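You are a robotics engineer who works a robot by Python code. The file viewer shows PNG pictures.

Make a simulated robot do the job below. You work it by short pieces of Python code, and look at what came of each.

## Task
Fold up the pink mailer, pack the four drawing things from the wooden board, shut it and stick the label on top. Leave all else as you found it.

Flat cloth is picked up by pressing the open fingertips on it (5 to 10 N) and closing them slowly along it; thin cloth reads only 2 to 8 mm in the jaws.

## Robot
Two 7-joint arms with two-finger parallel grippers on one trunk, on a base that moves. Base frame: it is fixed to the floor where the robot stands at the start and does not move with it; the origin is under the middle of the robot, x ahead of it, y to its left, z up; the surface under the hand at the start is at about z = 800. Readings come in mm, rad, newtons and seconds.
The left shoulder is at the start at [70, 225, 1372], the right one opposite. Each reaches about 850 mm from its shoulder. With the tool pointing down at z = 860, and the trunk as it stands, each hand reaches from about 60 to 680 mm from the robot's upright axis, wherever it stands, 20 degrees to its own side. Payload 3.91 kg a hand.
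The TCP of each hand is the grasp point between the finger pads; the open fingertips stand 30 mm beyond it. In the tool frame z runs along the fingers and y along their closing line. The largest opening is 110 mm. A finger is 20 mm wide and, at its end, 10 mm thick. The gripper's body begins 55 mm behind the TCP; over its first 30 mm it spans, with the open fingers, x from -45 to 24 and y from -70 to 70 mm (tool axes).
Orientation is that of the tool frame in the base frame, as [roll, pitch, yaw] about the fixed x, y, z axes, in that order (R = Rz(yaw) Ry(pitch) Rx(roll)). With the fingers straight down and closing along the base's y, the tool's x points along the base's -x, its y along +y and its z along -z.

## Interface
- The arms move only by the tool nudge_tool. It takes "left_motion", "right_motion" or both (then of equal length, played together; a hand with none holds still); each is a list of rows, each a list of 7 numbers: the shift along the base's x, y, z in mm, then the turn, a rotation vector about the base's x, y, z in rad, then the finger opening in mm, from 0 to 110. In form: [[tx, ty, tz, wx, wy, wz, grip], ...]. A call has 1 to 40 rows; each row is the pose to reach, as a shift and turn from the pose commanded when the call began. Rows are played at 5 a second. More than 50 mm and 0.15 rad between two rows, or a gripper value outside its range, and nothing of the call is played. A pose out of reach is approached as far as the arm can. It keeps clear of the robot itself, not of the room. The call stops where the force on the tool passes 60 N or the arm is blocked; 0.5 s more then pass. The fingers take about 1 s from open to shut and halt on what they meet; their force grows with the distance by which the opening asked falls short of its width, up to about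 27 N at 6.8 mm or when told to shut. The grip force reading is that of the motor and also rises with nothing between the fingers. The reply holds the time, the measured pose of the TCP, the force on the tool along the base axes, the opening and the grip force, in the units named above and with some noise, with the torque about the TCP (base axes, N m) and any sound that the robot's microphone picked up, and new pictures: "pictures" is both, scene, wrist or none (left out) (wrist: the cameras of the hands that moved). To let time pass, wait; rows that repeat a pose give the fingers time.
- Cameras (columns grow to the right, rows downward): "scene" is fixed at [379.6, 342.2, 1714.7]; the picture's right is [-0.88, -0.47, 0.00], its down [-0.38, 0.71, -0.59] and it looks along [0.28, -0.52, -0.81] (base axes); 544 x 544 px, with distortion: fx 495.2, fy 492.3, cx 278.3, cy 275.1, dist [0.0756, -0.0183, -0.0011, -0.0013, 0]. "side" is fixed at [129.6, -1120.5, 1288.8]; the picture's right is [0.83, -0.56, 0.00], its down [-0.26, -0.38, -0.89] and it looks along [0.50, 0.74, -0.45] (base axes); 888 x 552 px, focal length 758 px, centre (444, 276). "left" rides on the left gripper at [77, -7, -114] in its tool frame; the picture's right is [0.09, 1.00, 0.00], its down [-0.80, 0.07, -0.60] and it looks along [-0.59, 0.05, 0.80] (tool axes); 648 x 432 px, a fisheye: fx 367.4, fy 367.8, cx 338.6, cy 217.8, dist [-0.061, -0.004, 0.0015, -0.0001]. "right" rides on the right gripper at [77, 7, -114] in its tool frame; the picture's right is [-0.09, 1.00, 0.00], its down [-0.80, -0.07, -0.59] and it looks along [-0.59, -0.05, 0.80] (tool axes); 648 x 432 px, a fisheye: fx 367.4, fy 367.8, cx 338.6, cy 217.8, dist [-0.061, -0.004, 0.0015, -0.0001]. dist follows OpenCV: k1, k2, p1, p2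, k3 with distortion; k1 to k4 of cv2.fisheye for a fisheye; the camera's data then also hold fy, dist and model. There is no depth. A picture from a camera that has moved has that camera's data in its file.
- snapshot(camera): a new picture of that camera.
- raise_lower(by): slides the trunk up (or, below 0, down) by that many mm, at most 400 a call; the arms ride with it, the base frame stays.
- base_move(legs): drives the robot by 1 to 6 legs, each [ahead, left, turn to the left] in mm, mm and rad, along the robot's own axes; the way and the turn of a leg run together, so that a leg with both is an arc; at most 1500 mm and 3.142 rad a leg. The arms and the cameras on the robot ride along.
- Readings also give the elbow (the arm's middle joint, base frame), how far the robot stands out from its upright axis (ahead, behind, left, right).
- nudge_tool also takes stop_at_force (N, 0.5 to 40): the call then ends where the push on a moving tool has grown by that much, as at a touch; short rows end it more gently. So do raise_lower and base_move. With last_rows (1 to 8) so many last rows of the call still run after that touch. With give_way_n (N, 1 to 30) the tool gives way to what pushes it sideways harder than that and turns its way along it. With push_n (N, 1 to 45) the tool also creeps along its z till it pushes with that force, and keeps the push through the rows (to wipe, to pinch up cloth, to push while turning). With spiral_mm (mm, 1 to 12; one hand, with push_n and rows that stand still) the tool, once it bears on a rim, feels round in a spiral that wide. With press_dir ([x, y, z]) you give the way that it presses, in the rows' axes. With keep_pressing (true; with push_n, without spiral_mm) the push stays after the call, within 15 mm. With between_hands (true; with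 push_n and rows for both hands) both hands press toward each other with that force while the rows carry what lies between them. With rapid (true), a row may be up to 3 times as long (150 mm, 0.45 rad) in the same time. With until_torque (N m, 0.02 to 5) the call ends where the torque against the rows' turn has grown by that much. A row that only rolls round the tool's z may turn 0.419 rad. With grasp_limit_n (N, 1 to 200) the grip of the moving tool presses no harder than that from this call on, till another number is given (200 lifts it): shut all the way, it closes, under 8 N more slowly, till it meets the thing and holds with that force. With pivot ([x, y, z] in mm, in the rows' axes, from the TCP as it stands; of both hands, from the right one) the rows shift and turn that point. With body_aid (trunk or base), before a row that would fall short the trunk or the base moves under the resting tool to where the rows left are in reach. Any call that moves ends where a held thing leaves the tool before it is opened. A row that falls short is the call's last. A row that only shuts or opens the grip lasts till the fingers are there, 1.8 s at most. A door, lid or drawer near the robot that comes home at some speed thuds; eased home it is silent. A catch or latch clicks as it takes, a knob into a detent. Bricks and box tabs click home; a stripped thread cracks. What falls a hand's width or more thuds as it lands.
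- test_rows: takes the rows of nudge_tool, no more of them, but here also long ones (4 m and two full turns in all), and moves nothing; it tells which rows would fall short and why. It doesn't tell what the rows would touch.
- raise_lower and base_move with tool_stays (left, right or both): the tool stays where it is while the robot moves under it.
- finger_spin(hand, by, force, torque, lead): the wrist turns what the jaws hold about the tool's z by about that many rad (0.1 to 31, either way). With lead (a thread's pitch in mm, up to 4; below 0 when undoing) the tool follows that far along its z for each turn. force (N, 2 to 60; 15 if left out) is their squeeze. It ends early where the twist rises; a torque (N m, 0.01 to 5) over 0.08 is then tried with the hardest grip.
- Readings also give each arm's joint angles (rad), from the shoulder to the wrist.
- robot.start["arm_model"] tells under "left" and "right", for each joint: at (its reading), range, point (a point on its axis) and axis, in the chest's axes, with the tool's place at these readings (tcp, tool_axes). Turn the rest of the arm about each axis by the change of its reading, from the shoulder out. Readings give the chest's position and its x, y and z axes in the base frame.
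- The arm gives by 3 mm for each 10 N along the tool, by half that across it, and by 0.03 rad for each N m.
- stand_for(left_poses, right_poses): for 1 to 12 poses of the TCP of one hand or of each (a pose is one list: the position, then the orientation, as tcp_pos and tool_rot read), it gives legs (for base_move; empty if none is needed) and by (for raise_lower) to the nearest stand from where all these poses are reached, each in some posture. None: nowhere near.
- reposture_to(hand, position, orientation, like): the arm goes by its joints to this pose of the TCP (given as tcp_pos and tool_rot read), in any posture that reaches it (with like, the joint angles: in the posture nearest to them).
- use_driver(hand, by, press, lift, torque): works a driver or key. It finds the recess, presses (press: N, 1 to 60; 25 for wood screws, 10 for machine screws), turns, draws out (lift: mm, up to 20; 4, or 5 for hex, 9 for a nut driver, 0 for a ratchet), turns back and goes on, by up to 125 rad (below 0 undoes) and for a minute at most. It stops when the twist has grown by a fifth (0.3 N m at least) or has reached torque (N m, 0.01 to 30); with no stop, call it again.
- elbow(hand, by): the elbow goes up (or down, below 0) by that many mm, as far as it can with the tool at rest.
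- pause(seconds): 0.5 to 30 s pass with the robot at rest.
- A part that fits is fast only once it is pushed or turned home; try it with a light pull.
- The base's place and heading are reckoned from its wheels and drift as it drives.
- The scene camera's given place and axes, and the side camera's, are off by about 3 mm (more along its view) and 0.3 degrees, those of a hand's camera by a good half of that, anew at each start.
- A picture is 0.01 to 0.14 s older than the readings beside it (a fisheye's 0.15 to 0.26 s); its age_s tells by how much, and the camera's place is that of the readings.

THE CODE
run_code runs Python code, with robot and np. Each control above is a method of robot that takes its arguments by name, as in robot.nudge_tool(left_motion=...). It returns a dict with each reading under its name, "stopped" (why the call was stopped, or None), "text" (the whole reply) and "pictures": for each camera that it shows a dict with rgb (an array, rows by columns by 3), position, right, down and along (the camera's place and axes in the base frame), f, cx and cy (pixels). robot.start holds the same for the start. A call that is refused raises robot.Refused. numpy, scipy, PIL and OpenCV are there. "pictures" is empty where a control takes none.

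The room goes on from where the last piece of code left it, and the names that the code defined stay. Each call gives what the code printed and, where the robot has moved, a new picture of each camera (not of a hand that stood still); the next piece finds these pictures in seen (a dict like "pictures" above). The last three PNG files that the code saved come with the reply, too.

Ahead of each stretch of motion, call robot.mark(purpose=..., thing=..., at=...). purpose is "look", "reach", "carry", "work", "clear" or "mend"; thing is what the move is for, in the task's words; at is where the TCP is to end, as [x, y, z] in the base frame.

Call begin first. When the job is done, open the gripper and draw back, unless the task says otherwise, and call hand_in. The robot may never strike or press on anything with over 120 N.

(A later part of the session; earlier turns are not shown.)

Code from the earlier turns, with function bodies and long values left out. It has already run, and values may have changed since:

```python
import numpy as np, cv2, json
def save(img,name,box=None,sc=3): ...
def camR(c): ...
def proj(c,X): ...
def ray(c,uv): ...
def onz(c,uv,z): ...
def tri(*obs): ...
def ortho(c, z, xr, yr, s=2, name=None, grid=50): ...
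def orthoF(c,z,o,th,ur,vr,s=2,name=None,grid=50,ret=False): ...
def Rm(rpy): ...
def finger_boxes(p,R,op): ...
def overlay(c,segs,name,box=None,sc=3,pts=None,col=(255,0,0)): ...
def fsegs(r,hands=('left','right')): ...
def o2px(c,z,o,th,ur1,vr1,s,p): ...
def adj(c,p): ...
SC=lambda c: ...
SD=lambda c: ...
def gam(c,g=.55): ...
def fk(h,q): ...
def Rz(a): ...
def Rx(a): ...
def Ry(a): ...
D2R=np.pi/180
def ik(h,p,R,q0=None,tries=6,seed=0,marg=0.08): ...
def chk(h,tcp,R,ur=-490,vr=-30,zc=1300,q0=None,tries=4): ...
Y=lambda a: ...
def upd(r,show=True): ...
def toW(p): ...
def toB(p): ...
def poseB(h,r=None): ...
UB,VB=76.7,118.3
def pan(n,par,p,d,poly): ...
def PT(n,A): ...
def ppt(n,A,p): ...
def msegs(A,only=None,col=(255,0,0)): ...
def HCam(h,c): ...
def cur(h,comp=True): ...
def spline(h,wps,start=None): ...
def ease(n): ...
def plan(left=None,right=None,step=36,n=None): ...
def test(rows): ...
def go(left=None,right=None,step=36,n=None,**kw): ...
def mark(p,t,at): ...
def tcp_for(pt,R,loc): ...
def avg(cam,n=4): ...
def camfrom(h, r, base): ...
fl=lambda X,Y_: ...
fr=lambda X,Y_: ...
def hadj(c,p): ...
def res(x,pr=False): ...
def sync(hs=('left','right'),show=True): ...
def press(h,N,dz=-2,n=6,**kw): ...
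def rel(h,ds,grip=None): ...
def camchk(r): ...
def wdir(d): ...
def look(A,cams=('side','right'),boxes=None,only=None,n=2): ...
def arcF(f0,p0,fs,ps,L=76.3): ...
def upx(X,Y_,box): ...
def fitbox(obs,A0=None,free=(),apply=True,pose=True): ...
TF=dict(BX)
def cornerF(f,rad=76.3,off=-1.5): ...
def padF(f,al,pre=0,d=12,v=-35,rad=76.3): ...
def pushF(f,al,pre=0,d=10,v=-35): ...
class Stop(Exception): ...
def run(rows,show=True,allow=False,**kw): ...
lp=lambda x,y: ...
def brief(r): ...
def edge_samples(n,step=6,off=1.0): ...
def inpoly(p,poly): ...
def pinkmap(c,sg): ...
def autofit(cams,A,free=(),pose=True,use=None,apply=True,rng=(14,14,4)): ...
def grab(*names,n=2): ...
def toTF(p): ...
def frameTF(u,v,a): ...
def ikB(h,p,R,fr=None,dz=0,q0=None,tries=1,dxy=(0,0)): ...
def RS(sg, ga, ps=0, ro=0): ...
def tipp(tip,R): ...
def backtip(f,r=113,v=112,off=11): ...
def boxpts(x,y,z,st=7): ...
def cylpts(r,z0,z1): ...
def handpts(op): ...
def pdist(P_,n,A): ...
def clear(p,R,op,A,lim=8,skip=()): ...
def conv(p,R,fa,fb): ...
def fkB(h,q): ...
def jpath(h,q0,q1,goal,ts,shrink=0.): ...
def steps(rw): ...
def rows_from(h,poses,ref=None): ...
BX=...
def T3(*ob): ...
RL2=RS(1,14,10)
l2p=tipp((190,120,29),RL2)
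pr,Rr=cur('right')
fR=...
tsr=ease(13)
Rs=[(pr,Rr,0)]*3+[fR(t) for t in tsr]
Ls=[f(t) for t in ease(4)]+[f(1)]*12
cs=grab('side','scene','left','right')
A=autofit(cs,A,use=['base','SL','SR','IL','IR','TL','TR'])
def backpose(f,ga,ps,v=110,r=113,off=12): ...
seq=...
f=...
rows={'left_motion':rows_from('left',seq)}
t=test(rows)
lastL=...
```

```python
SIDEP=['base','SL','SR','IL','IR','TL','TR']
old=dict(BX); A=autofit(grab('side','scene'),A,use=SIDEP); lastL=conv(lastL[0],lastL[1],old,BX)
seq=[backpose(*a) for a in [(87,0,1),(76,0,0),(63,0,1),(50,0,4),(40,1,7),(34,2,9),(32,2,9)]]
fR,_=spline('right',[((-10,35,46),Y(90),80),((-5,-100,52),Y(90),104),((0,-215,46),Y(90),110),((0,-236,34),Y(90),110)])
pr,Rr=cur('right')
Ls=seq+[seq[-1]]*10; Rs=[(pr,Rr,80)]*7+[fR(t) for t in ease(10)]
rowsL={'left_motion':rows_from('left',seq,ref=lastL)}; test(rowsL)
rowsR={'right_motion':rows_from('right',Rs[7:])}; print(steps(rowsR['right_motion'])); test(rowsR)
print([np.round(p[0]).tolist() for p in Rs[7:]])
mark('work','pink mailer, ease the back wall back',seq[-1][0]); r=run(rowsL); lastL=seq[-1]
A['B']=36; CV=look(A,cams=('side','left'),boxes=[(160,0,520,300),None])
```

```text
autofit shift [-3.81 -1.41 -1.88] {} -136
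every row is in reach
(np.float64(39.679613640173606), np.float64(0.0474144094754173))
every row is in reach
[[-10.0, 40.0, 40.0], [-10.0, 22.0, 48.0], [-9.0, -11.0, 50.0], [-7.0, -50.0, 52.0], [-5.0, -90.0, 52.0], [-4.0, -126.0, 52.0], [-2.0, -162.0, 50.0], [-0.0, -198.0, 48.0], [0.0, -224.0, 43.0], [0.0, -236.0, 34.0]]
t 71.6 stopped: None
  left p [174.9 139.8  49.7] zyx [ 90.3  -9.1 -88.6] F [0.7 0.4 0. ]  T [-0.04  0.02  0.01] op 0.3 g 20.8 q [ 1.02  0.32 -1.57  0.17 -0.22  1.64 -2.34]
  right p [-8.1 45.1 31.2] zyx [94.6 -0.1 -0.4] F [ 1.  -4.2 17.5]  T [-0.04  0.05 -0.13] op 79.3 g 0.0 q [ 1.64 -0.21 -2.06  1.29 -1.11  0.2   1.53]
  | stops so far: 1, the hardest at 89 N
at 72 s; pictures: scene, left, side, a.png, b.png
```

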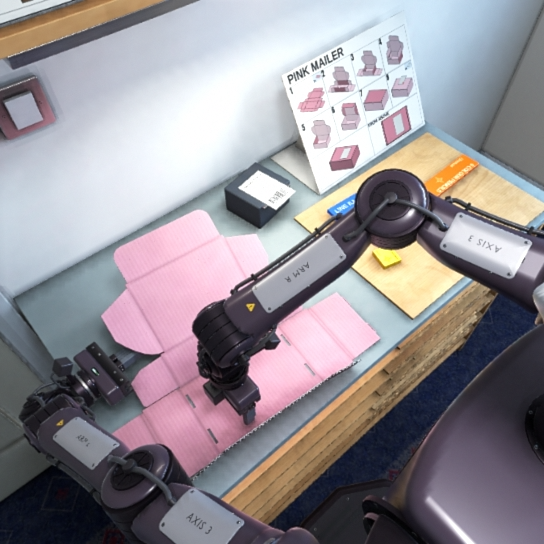

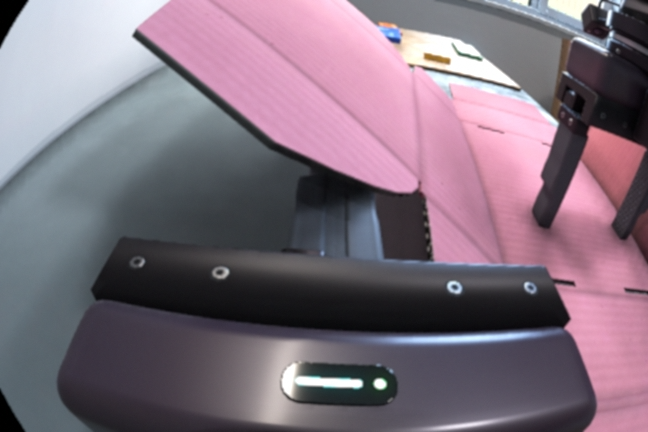

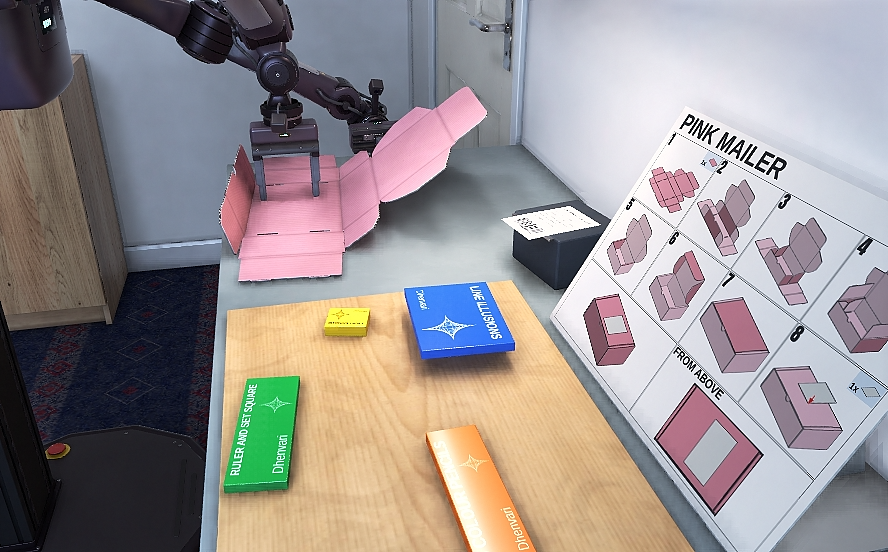

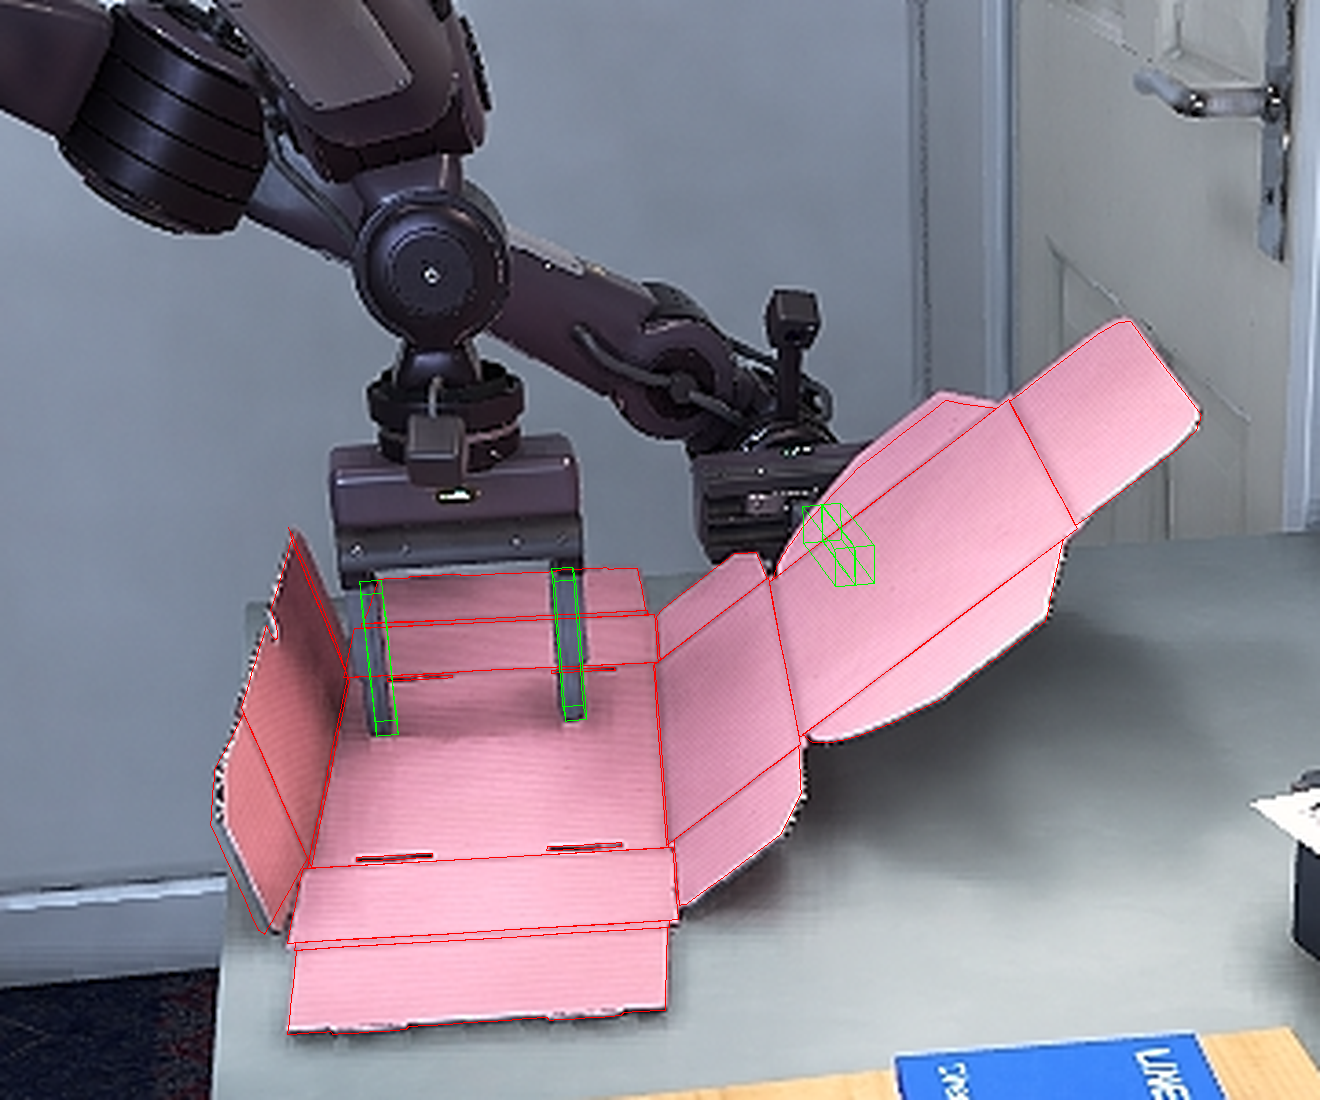

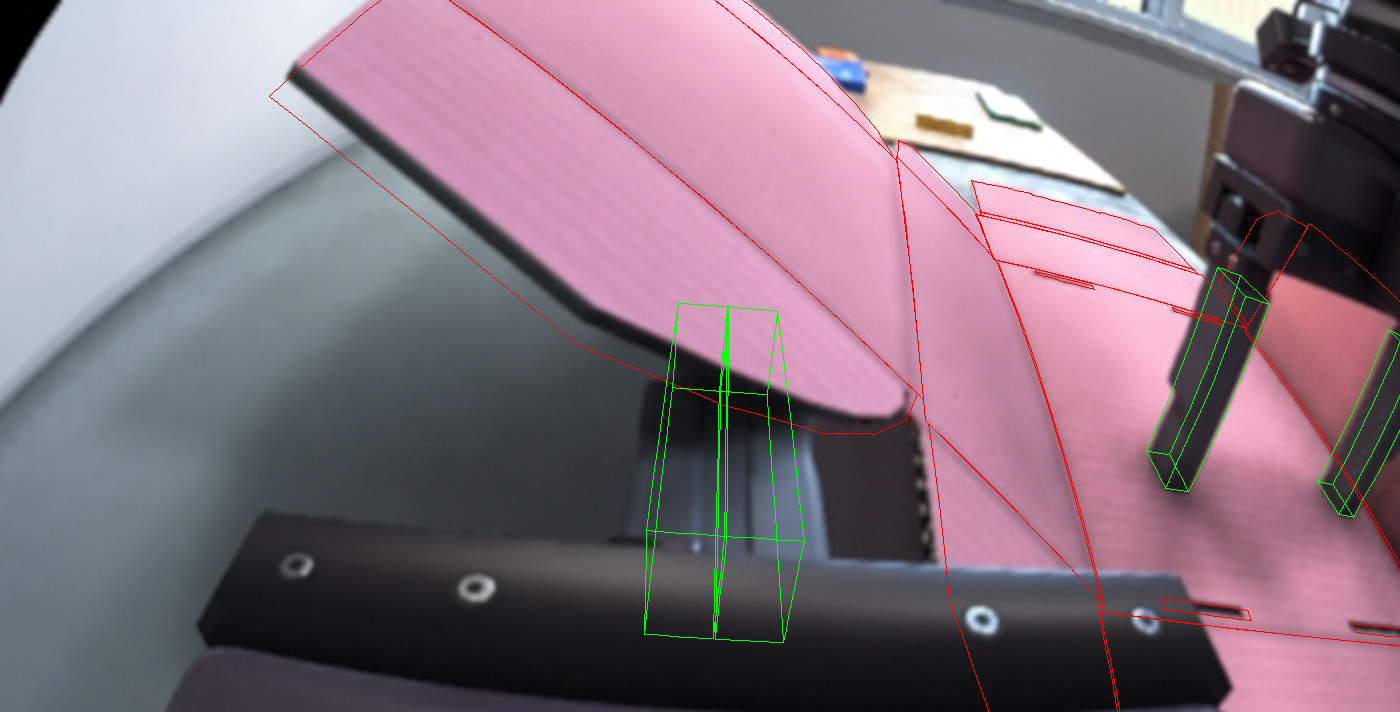

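```python
fR,_=spline('right',[((-8,43,44),Y(94),80),((-5,-100,52),Y(90),104),((0,-215,46),Y(90),110),((0,-236,34),Y(90),110)])
mark('reach','pink mailer, hold its side panel down',(0,-236,31))
r=run({'right_motion':rows_from('right',[fR(t) for t in ease(11)])},show=False)
r=press('right',22,dz=-3,n=5)
old=dict(BX); A=autofit(grab('side','scene','right'),A,use=SIDEP); lastL=conv(lastL[0],lastL[1],old,BX)
seq=[backpose(*a) for a in [(37,1,8),(48,0,4),(62,0,1),(77,0,0),(92,0,0),(106,0,0),(119,0,0),(129,0,0),(134,0,0),(135,0,0),(135,0,0),(135,0,0)]]
print(clear(*poseB('right'),110,{'F':75,'B':137,'lid':4},lim=15)); print(clear(*seq[-1][:2],0,{'F':75,'B':135,'dL':10,'eFL':-8},lim=12))
rows={'left_motion':rows_from('left',seq,ref=lastL)}; print(steps(rows['left_motion'])); t=test(rows)
if 'every row' in t['text']:
    mark('work','pink mailer, fold the back wall well over',seq[-1][0]); r=run(rows); lastL=seq[-1]
    A['B']=135; CV=look(A,cams=('side','left'),boxes=[(100,30,420,300),None])
```

```text
t 76.1 stopped: None
  left p [173.3 139.8  50.7] zyx [ 90.2  -9.  -88.5] F [-1.2  0.5  0.2] Fm [ 0.18 -0.25  0.  ] T [0.02 0.01 0.02] op 0.3 g 21.1 q [ 1.02  0.34 -1.57  0.2  -0.24  1.63 -2.36]
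  right p [  -2.1 -234.8   29.8] zyx [90.3  0.   0.1] F [-3.3 -3.6 21. ] Fm [-2.69 -3.26 23.39] T [-0.09 -0.18  0.01] op 106.8 g 0.1 q [ 1.75  0.68 -2.2   1.92 -1.04 -0.03  1.27]
  | stops so far: 1, the hardest at 89 N
autofit shift [-2.08 -2.83  0.57] {} -171
[('f+', 'table', 2.4), ('f+', 'IR', -0.4), ('f-', 'table', 2.3), ('f-', 'IR', -0.5), ('body', 'dR', 14.2)]
[('f+', 'lid', 3.0), ('f+', 'dL', -1.5), ('f-', 'lid', 5.6), ('f-', 'dL', 5.1)]
(np.float64(29.664787379290644), np.float64(0.0719609088556523))
every row is in reach
t 78.6 stopped: None
  left p [  3.  143.7  90.1] zyx [ 90.3  -0.4 -90.5] F [ 3.6  2.5 -0.2] Fm [3.82 2.54 0.08] T [ 0.01 -0.03  0.06] op 0.3 g 21.0 q [ 0.84  1.07 -1.43  1.38 -0.38  1.3  -2.54]
  right p [  -3.1 -229.9   30.6] zyx [90.8  0.1  0.1] F [-3.3 -2.  21.5] Fm [-3.34 -2.02 21.34] T [-0.09  0.01  0.59] op 107.9 g 0.1 q [ 1.75  0.67 -2.2   1.92 -1.04 -0.04  1.25]
  | stops so far: 1, the hardest at 89 N
at 79 s; pictures: scene, right, left, side, a.png, b.png
```

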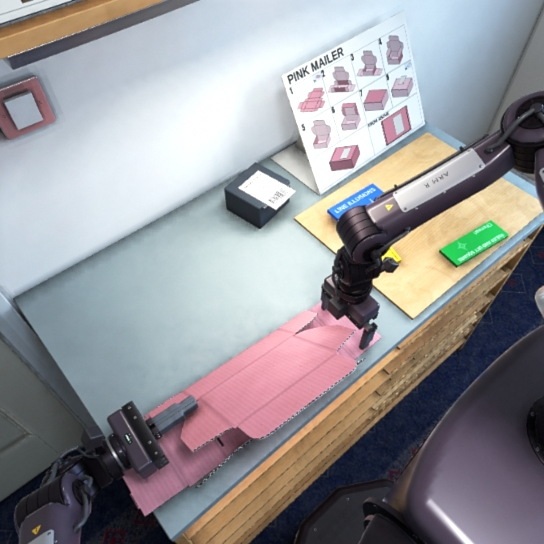

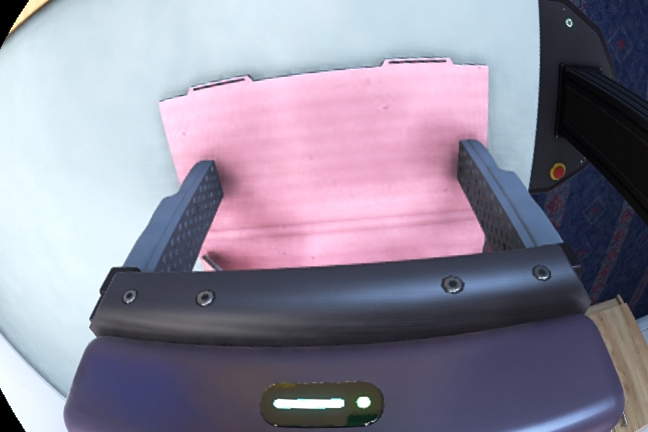

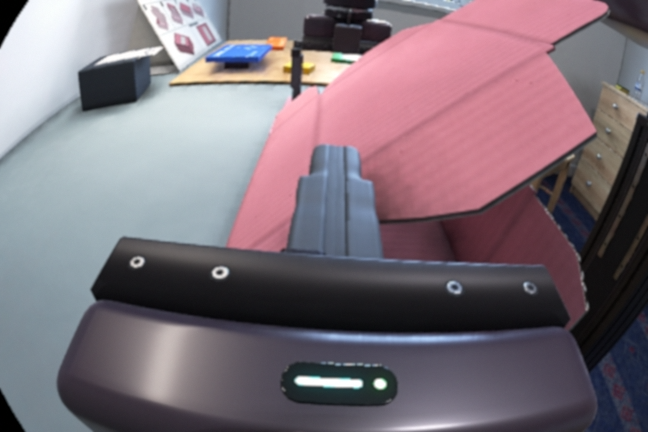

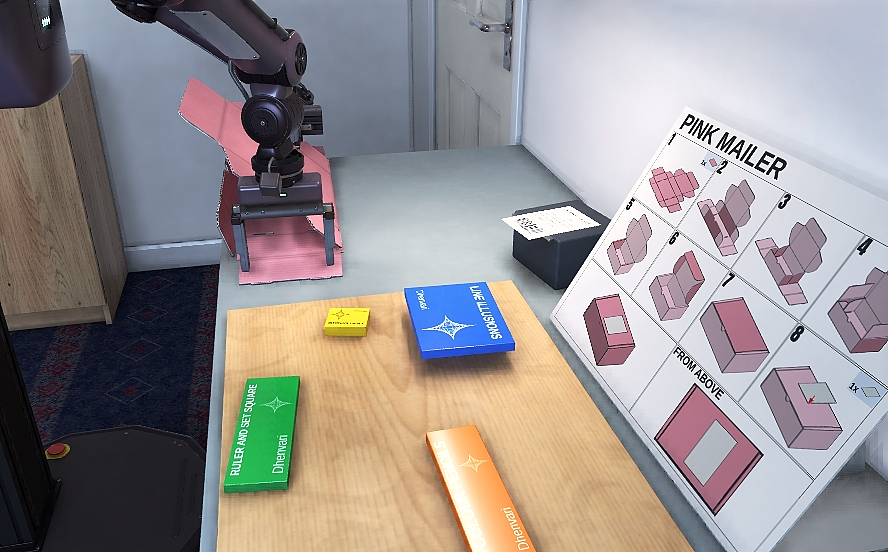

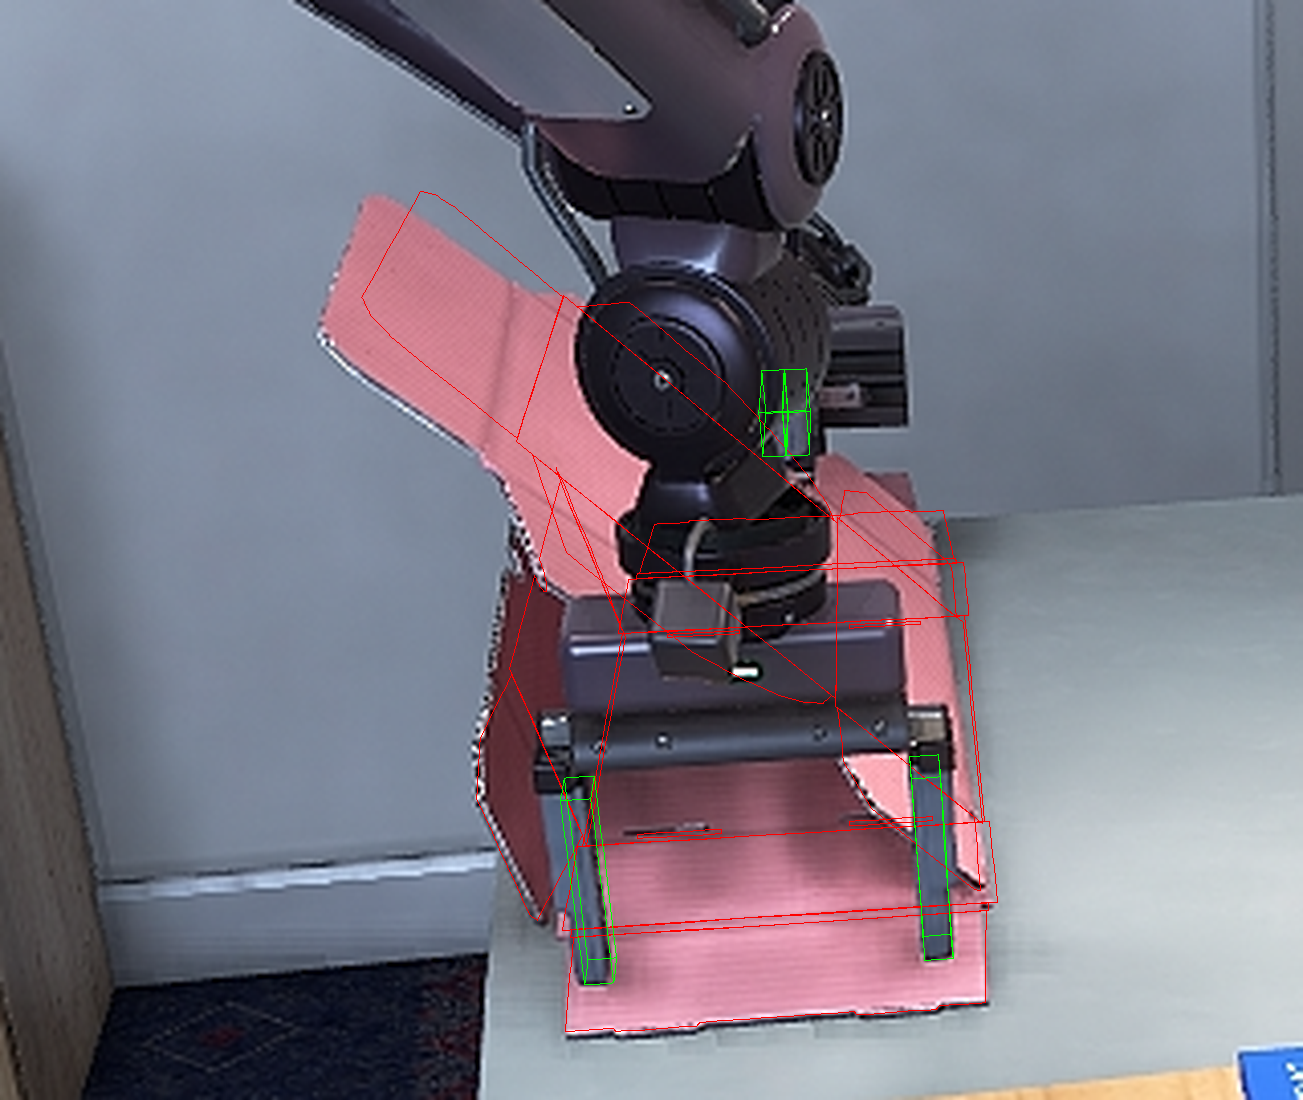

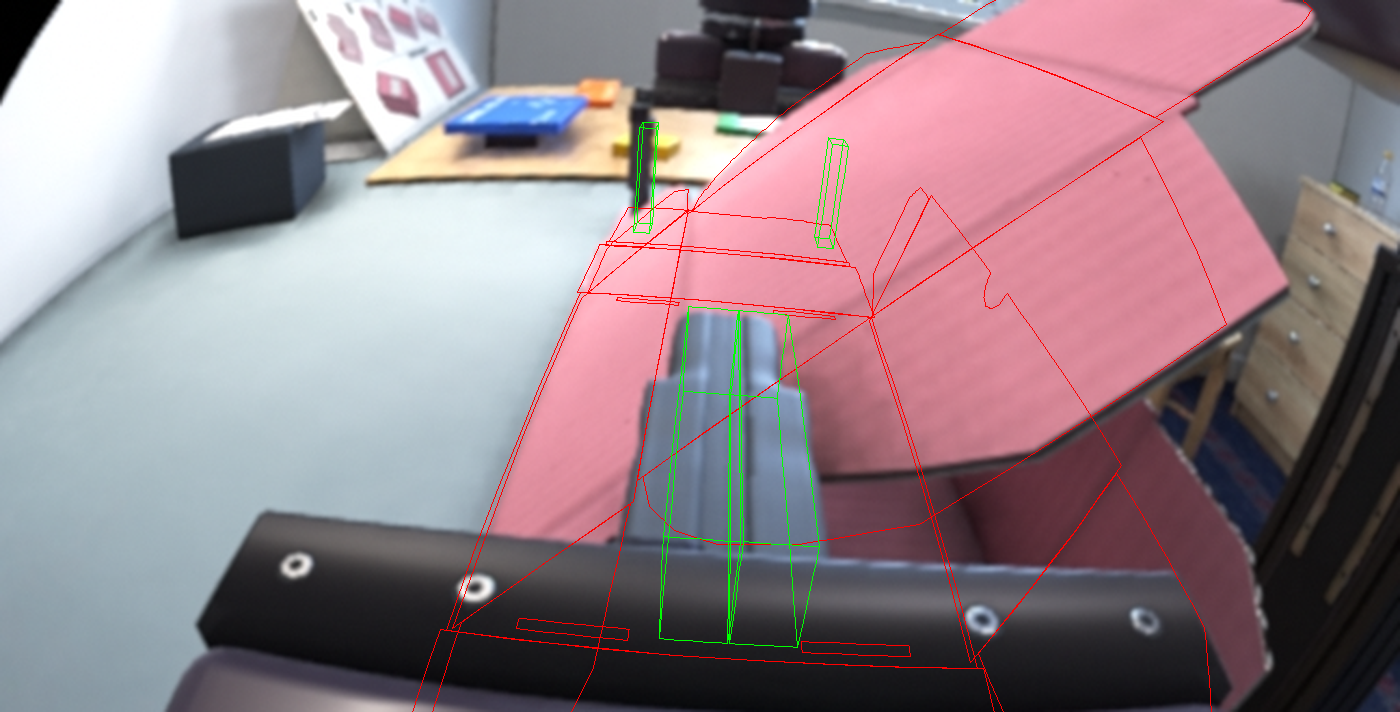

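```python
for i in range(2): r=upd(robot.pause(seconds=3))
CV=look(A,cams=('scene','side'),boxes=[(60,270,400,530),(160,60,380,300)])
```

```text
t 81.6 stopped: None
  left p [  2.8 143.4  90.2] zyx [ 90.3  -0.3 -90.5] F [1.4 2.1 0.1] Fm [3.   2.92 0.27] T [-0.   -0.01  0.02] op 0.3 g 21.2 q [ 0.84  1.07 -1.43  1.38 -0.38  1.3  -2.54]
  right p [  -3.1 -229.9   30.6] zyx [90.8  0.1  0.1] F [-2.4 -0.7 21.5] Fm [-2.78 -1.46 21.45] T [-0.05  0.08  0.61] op 107.9 g 0.0 q [ 1.75  0.67 -2.2   1.92 -1.04 -0.04  1.25]
  | stops so far: 1, the hardest at 89 N
t 84.6 stopped: None
  left p [  2.7 143.3  90.2] zyx [ 90.3  -0.2 -90.5] F [2.2 2.7 0.5] Fm [2.71 2.74 0.2 ] T [ 0.01 -0.05  0.02] op 0.3 g 21.0 q [ 0.84  1.07 -1.43  1.38 -0.38  1.3  -2.54]
  right p [  -3.1 -229.9   30.6] zyx [90.8  0.1  0.1] F [-3.2 -1.4 21.9] Fm [-2.84 -1.47 21.17] T [-0.03  0.07  0.63] op 107.9 g 0.2 q [ 1.75  0.67 -2.2   1.92 -1.04 -0.04  1.25]
  | stops so far: 1, the hardest at 89 N
at 85 s; pictures: scene, side, a.png, b.png
```

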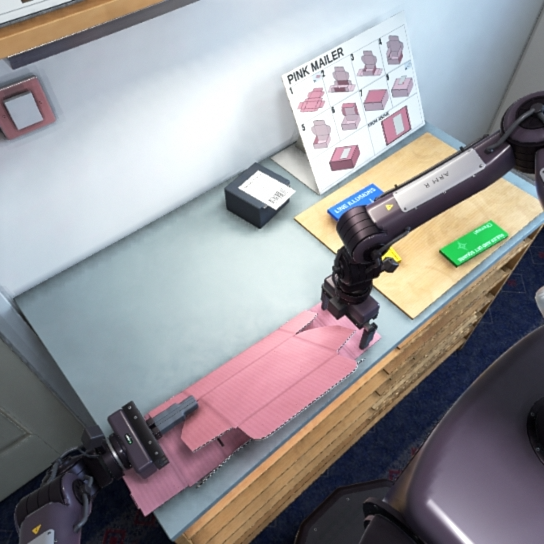

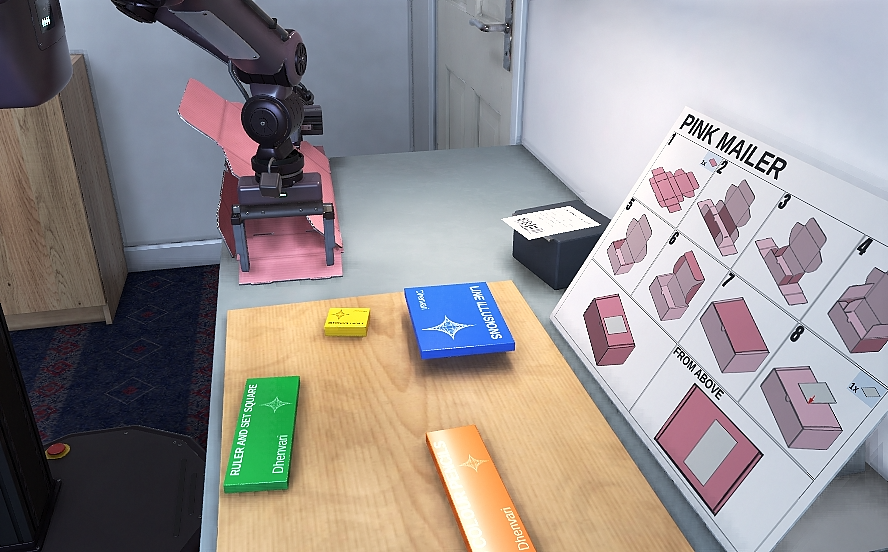

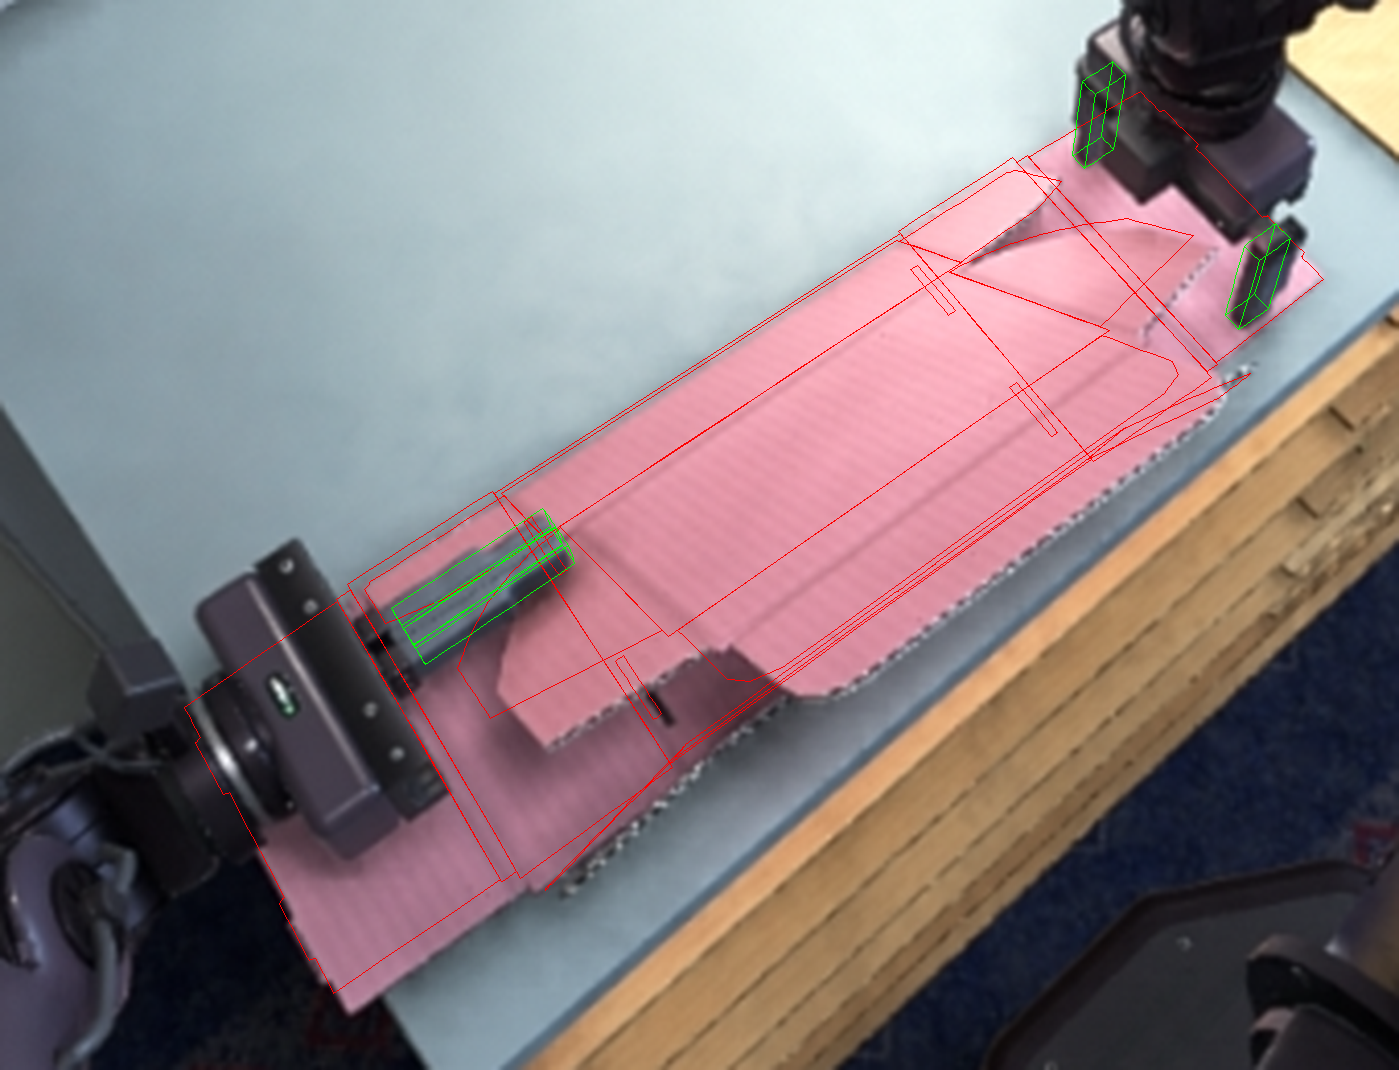

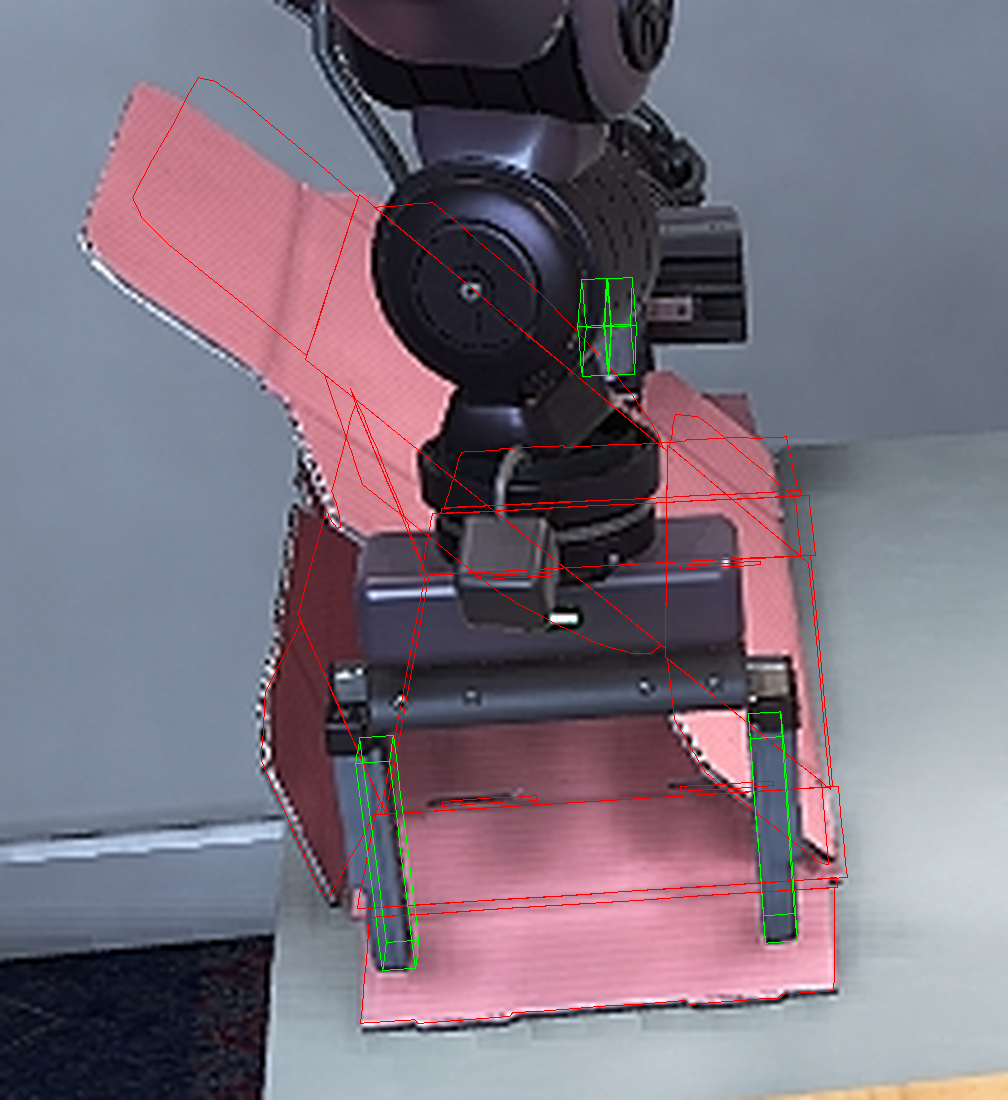

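```python
seq=[backpose(*a) for a in [(130,0,0),(119,0,0,111),(105,0,0,112),(90,0,0,114),(76,0,0,118),(65,2,0,126),(58,4,0,138),(55,6,0,150)]]
mark('clear','pink mailer, back wall',seq[-1][0]); r=run({'left_motion':rows_from('left',seq,ref=lastL)}); lastL=seq[-1]
old=dict(BX); cs=grab('side','scene','right','left'); A=autofit(cs,A,use=SIDEP); lastL=conv(lastL[0],lastL[1],old,BX)
best=None
for b in (58,66,74):
    A['B']=b; A['lid']=0; B_=autofit(cs[:2],A,free=('B','lid'),pose=False,use=['lid','tuck','dR','eBR'])
A=B_; CV=look(A,cams=('side','left','scene'),boxes=[(160,0,520,300),None,(60,230,400,530)])
```

```text
t 87.3 stopped: None
  left p [151.1 183.3  88.4] zyx [ 90.1  -0.  -84.7] F [-0.3 -0.6  0. ]  T [0.01 0.02 0.01] op 0.3 g 21.3 q [ 1.14  0.54 -1.74  0.46 -0.26  1.68 -2.35]
  right p [  -3.1 -230.    30.6] zyx [90.8  0.1  0.2] F [-2.3 -1.1 20.9]  T [-0.05  0.09  0.61] op 108.2 g 0.0 q [ 1.75  0.67 -2.2   1.92 -1.04 -0.04  1.25]
  | stops so far: 1, the hardest at 89 N
autofit shift [-7.94  1.78  1.7 ] {} -228
autofit shift [0. 0. 0.] {'B': 72.8, 'lid': -0.2} -130
autofit shift [0. 0. 0.] {'B': 72.8, 'lid': -0.2} -130
autofit shift [0. 0. 0.] {'B': 72.8, 'lid': -0.2} -130
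at 87 s; pictures: scene, left, side, a.png, b.png, c.png
```

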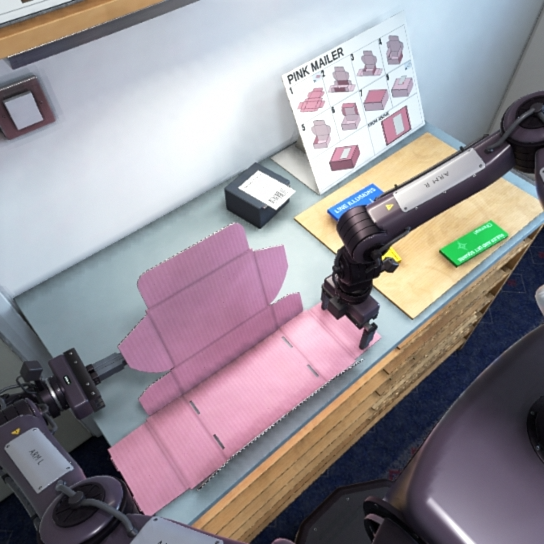

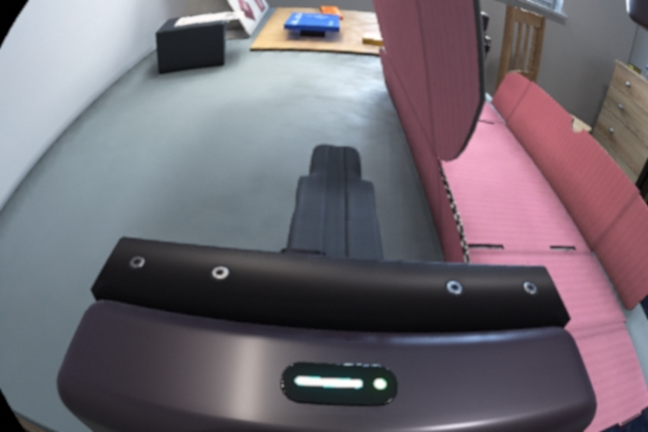

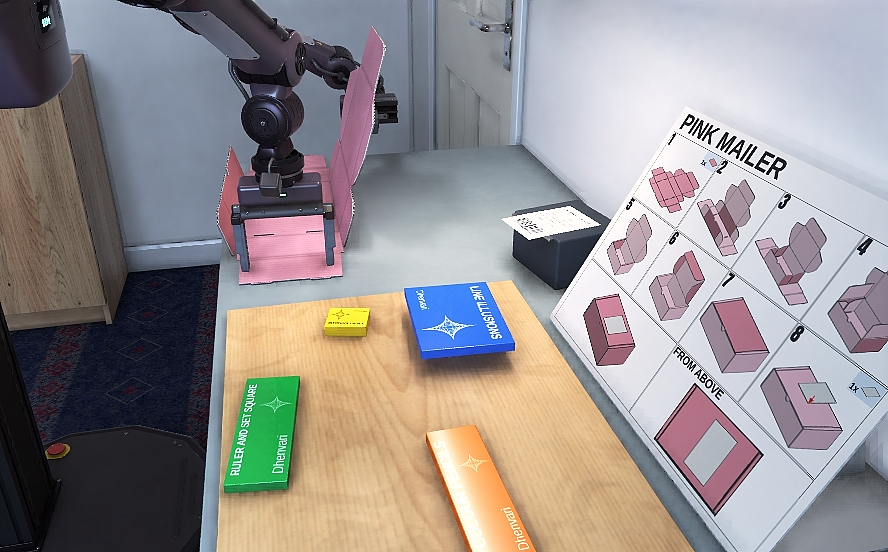

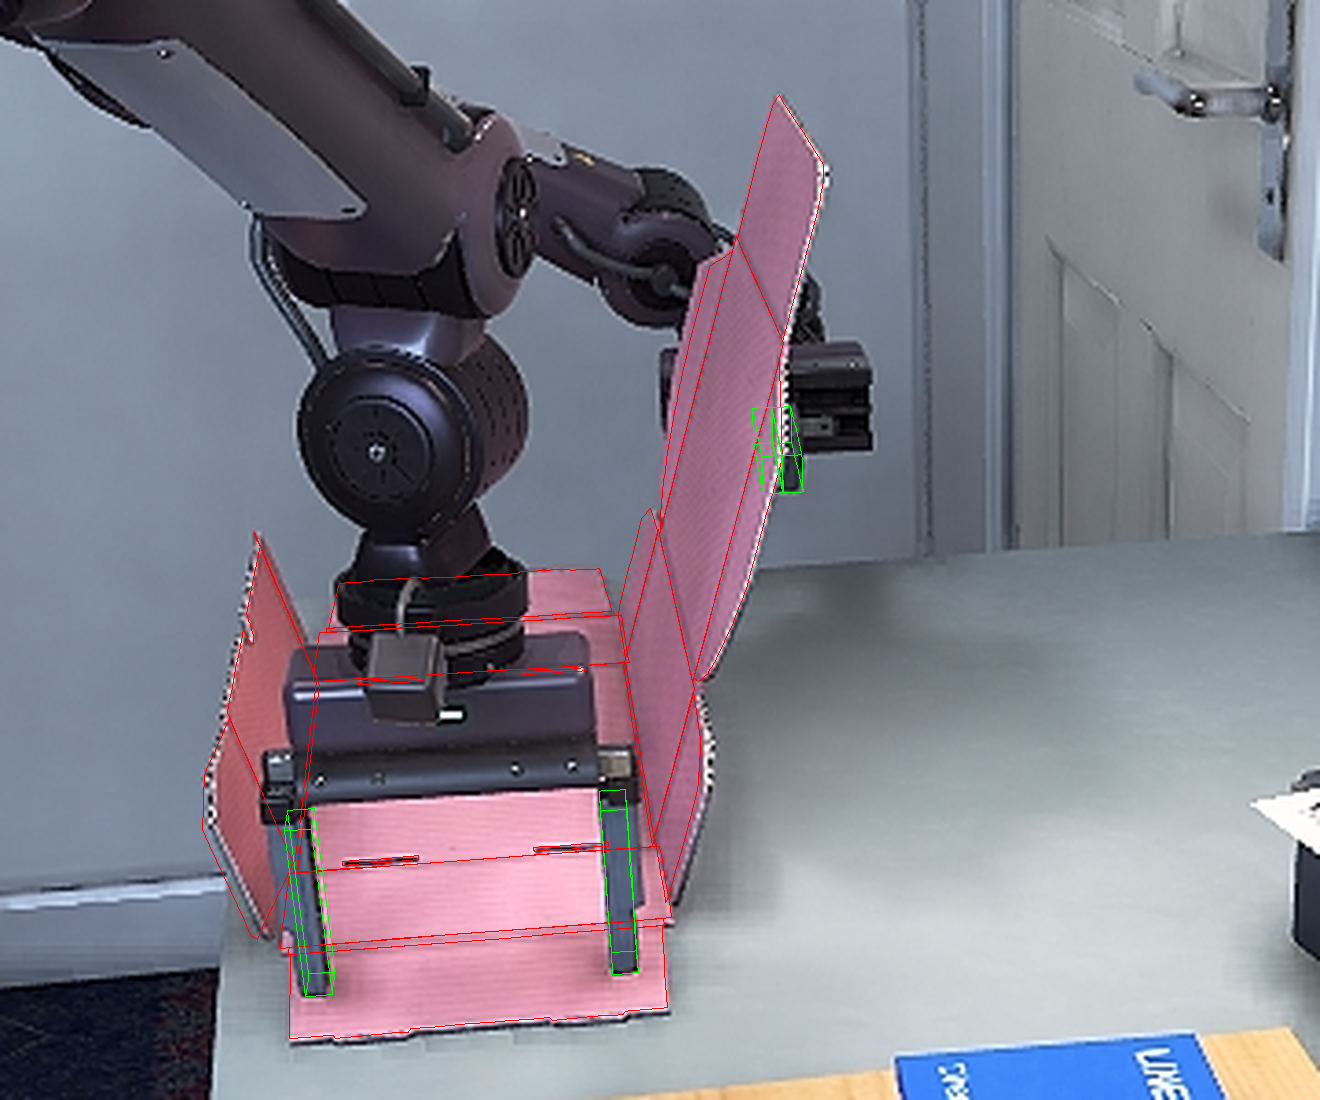

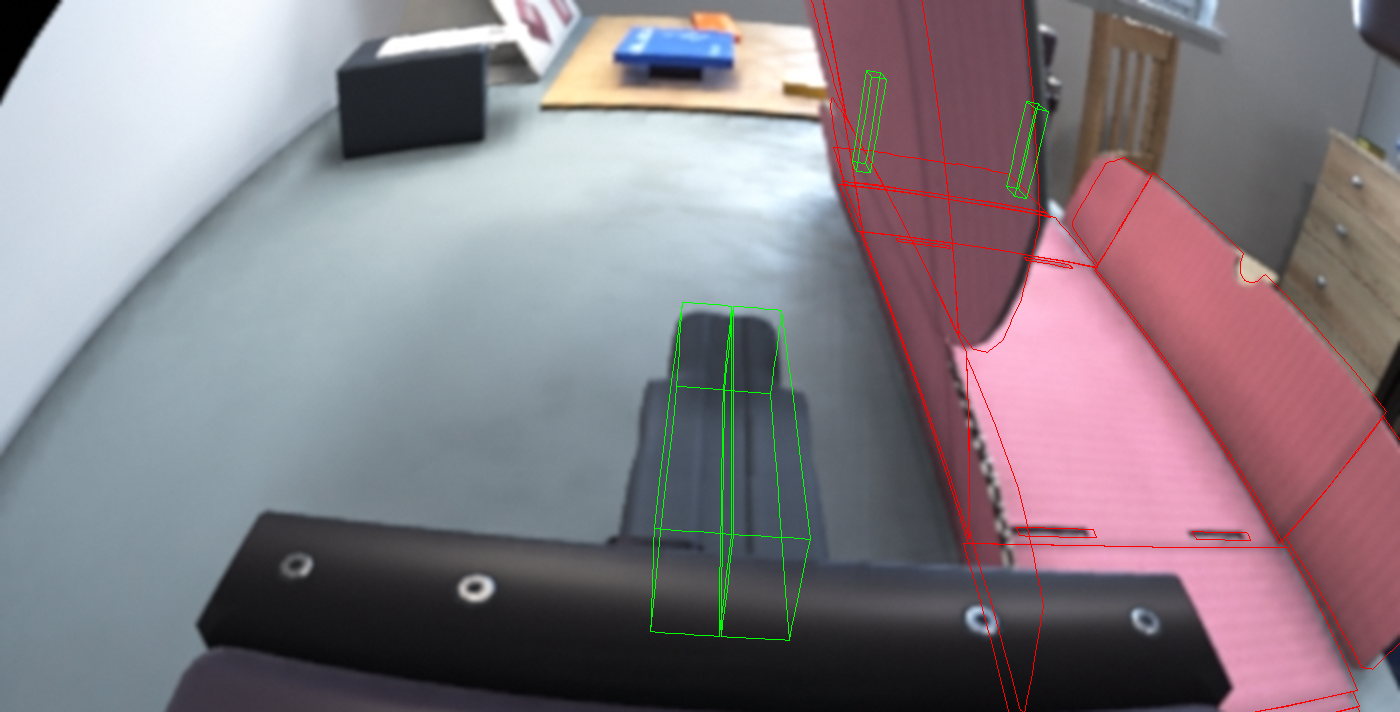

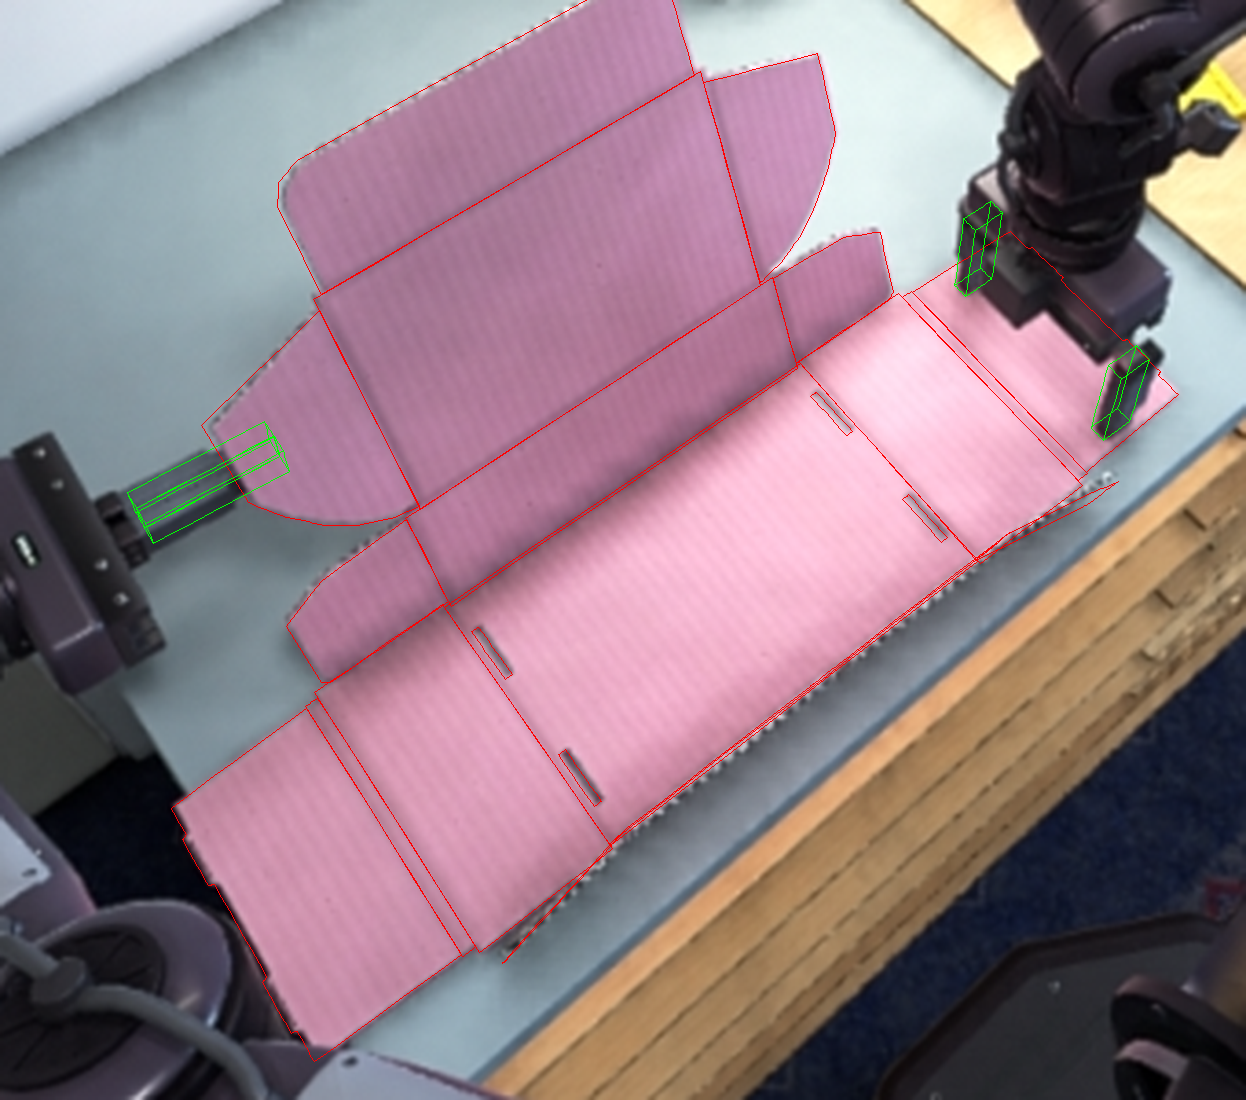

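```python
print(toTF([0,0,0]),(BX['th']-TF['th'])/D2R)
def backp2(f,v=108,ga=0,ps=0,r=127):
    a=f*D2R; er=np.array([np.cos(a),0,np.sin(a)]); eo=np.array([np.sin(a),0,-np.cos(a)])
    rm,c=(r,np.array([-10.5,0,10])) if f<=90 else (r-20,np.array([-10.5,0,-10]))
    R=RS(1,ga,ps); return (tipp(np.array([UB,v,-1.1])+rm*er+1.5*eo-c,R),R,0)
seq=[backp2(*a) for a in [(59,140,4),(64,120,2),(70,109),(80,108),(92,108),(106,108),(120,108),(132,108),(139,108),(141,108),(141,108),(141,108)]]
print(clear(*seq[-1][:2],0,{'F':75,'B':141,'dL':10,'eFL':-8},lim=12),clear(*poseB('right'),110,{'F':75,'B':141,'lid':4},lim=12))
rows={'left_motion':rows_from('left',seq,ref=lastL)}; print(steps(rows['left_motion'])); t=test(rows)
if 'every row' in t['text']:
    mark('work','pink mailer, set the back crease',seq[-1][0]); r=run(rows); lastL=seq[-1]
    A['B']=140; A['lid']=4; B_=autofit(grab('side','scene'),A,free=('B','lid'),pose=False,use=['lid','tuck','dR','eBR'])
    CV=look(B_,cams=('side','scene'),boxes=[(140,60,380,300),(60,270,400,530)])
```

```text
[-55.76  43.75   0.  ] -2.309218662537852
[('f+', 'lid', 1.0), ('f+', 'dL', 0.3), ('f-', 'lid', 7.1), ('f-', 'dL', 7.1)] [('f+', 'table', 3.2), ('f+', 'IR', 0.4), ('f-', 'table', 3.0), ('f-', 'IR', 0.2)]
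(np.float64(26.082602035916402), np.float64(0.045853754918498794))
every row is in reach
t 89.8 stopped: None
  left p [  5.6 138.   77.9] zyx [ 90.1  -0.3 -90.4] F [3.5 0.  1.5] Fm [4.62 0.4  2.07] T [-0.02  0.    0.12] op 0.3 g 21.0 q [ 0.74  1.08 -1.34  1.41 -0.42  1.26 -2.59]
  right p [  -2.  -231.8   30.6] zyx [89.  0.  0.] F [-3.1 -0.1 22.6] Fm [-3.22 -1.12 21.66] T [0.   0.02 0.57] op 108.2 g 0.0 q [ 1.75  0.67 -2.2   1.92 -1.04 -0.03  1.25]
  | stops so far: 1, the hardest at 89 N
autofit shift [0. 0. 0.] {'B': 139.4, 'lid': 4.3} -127
at 90 s; pictures: scene, left, side, a.png, b.png
```

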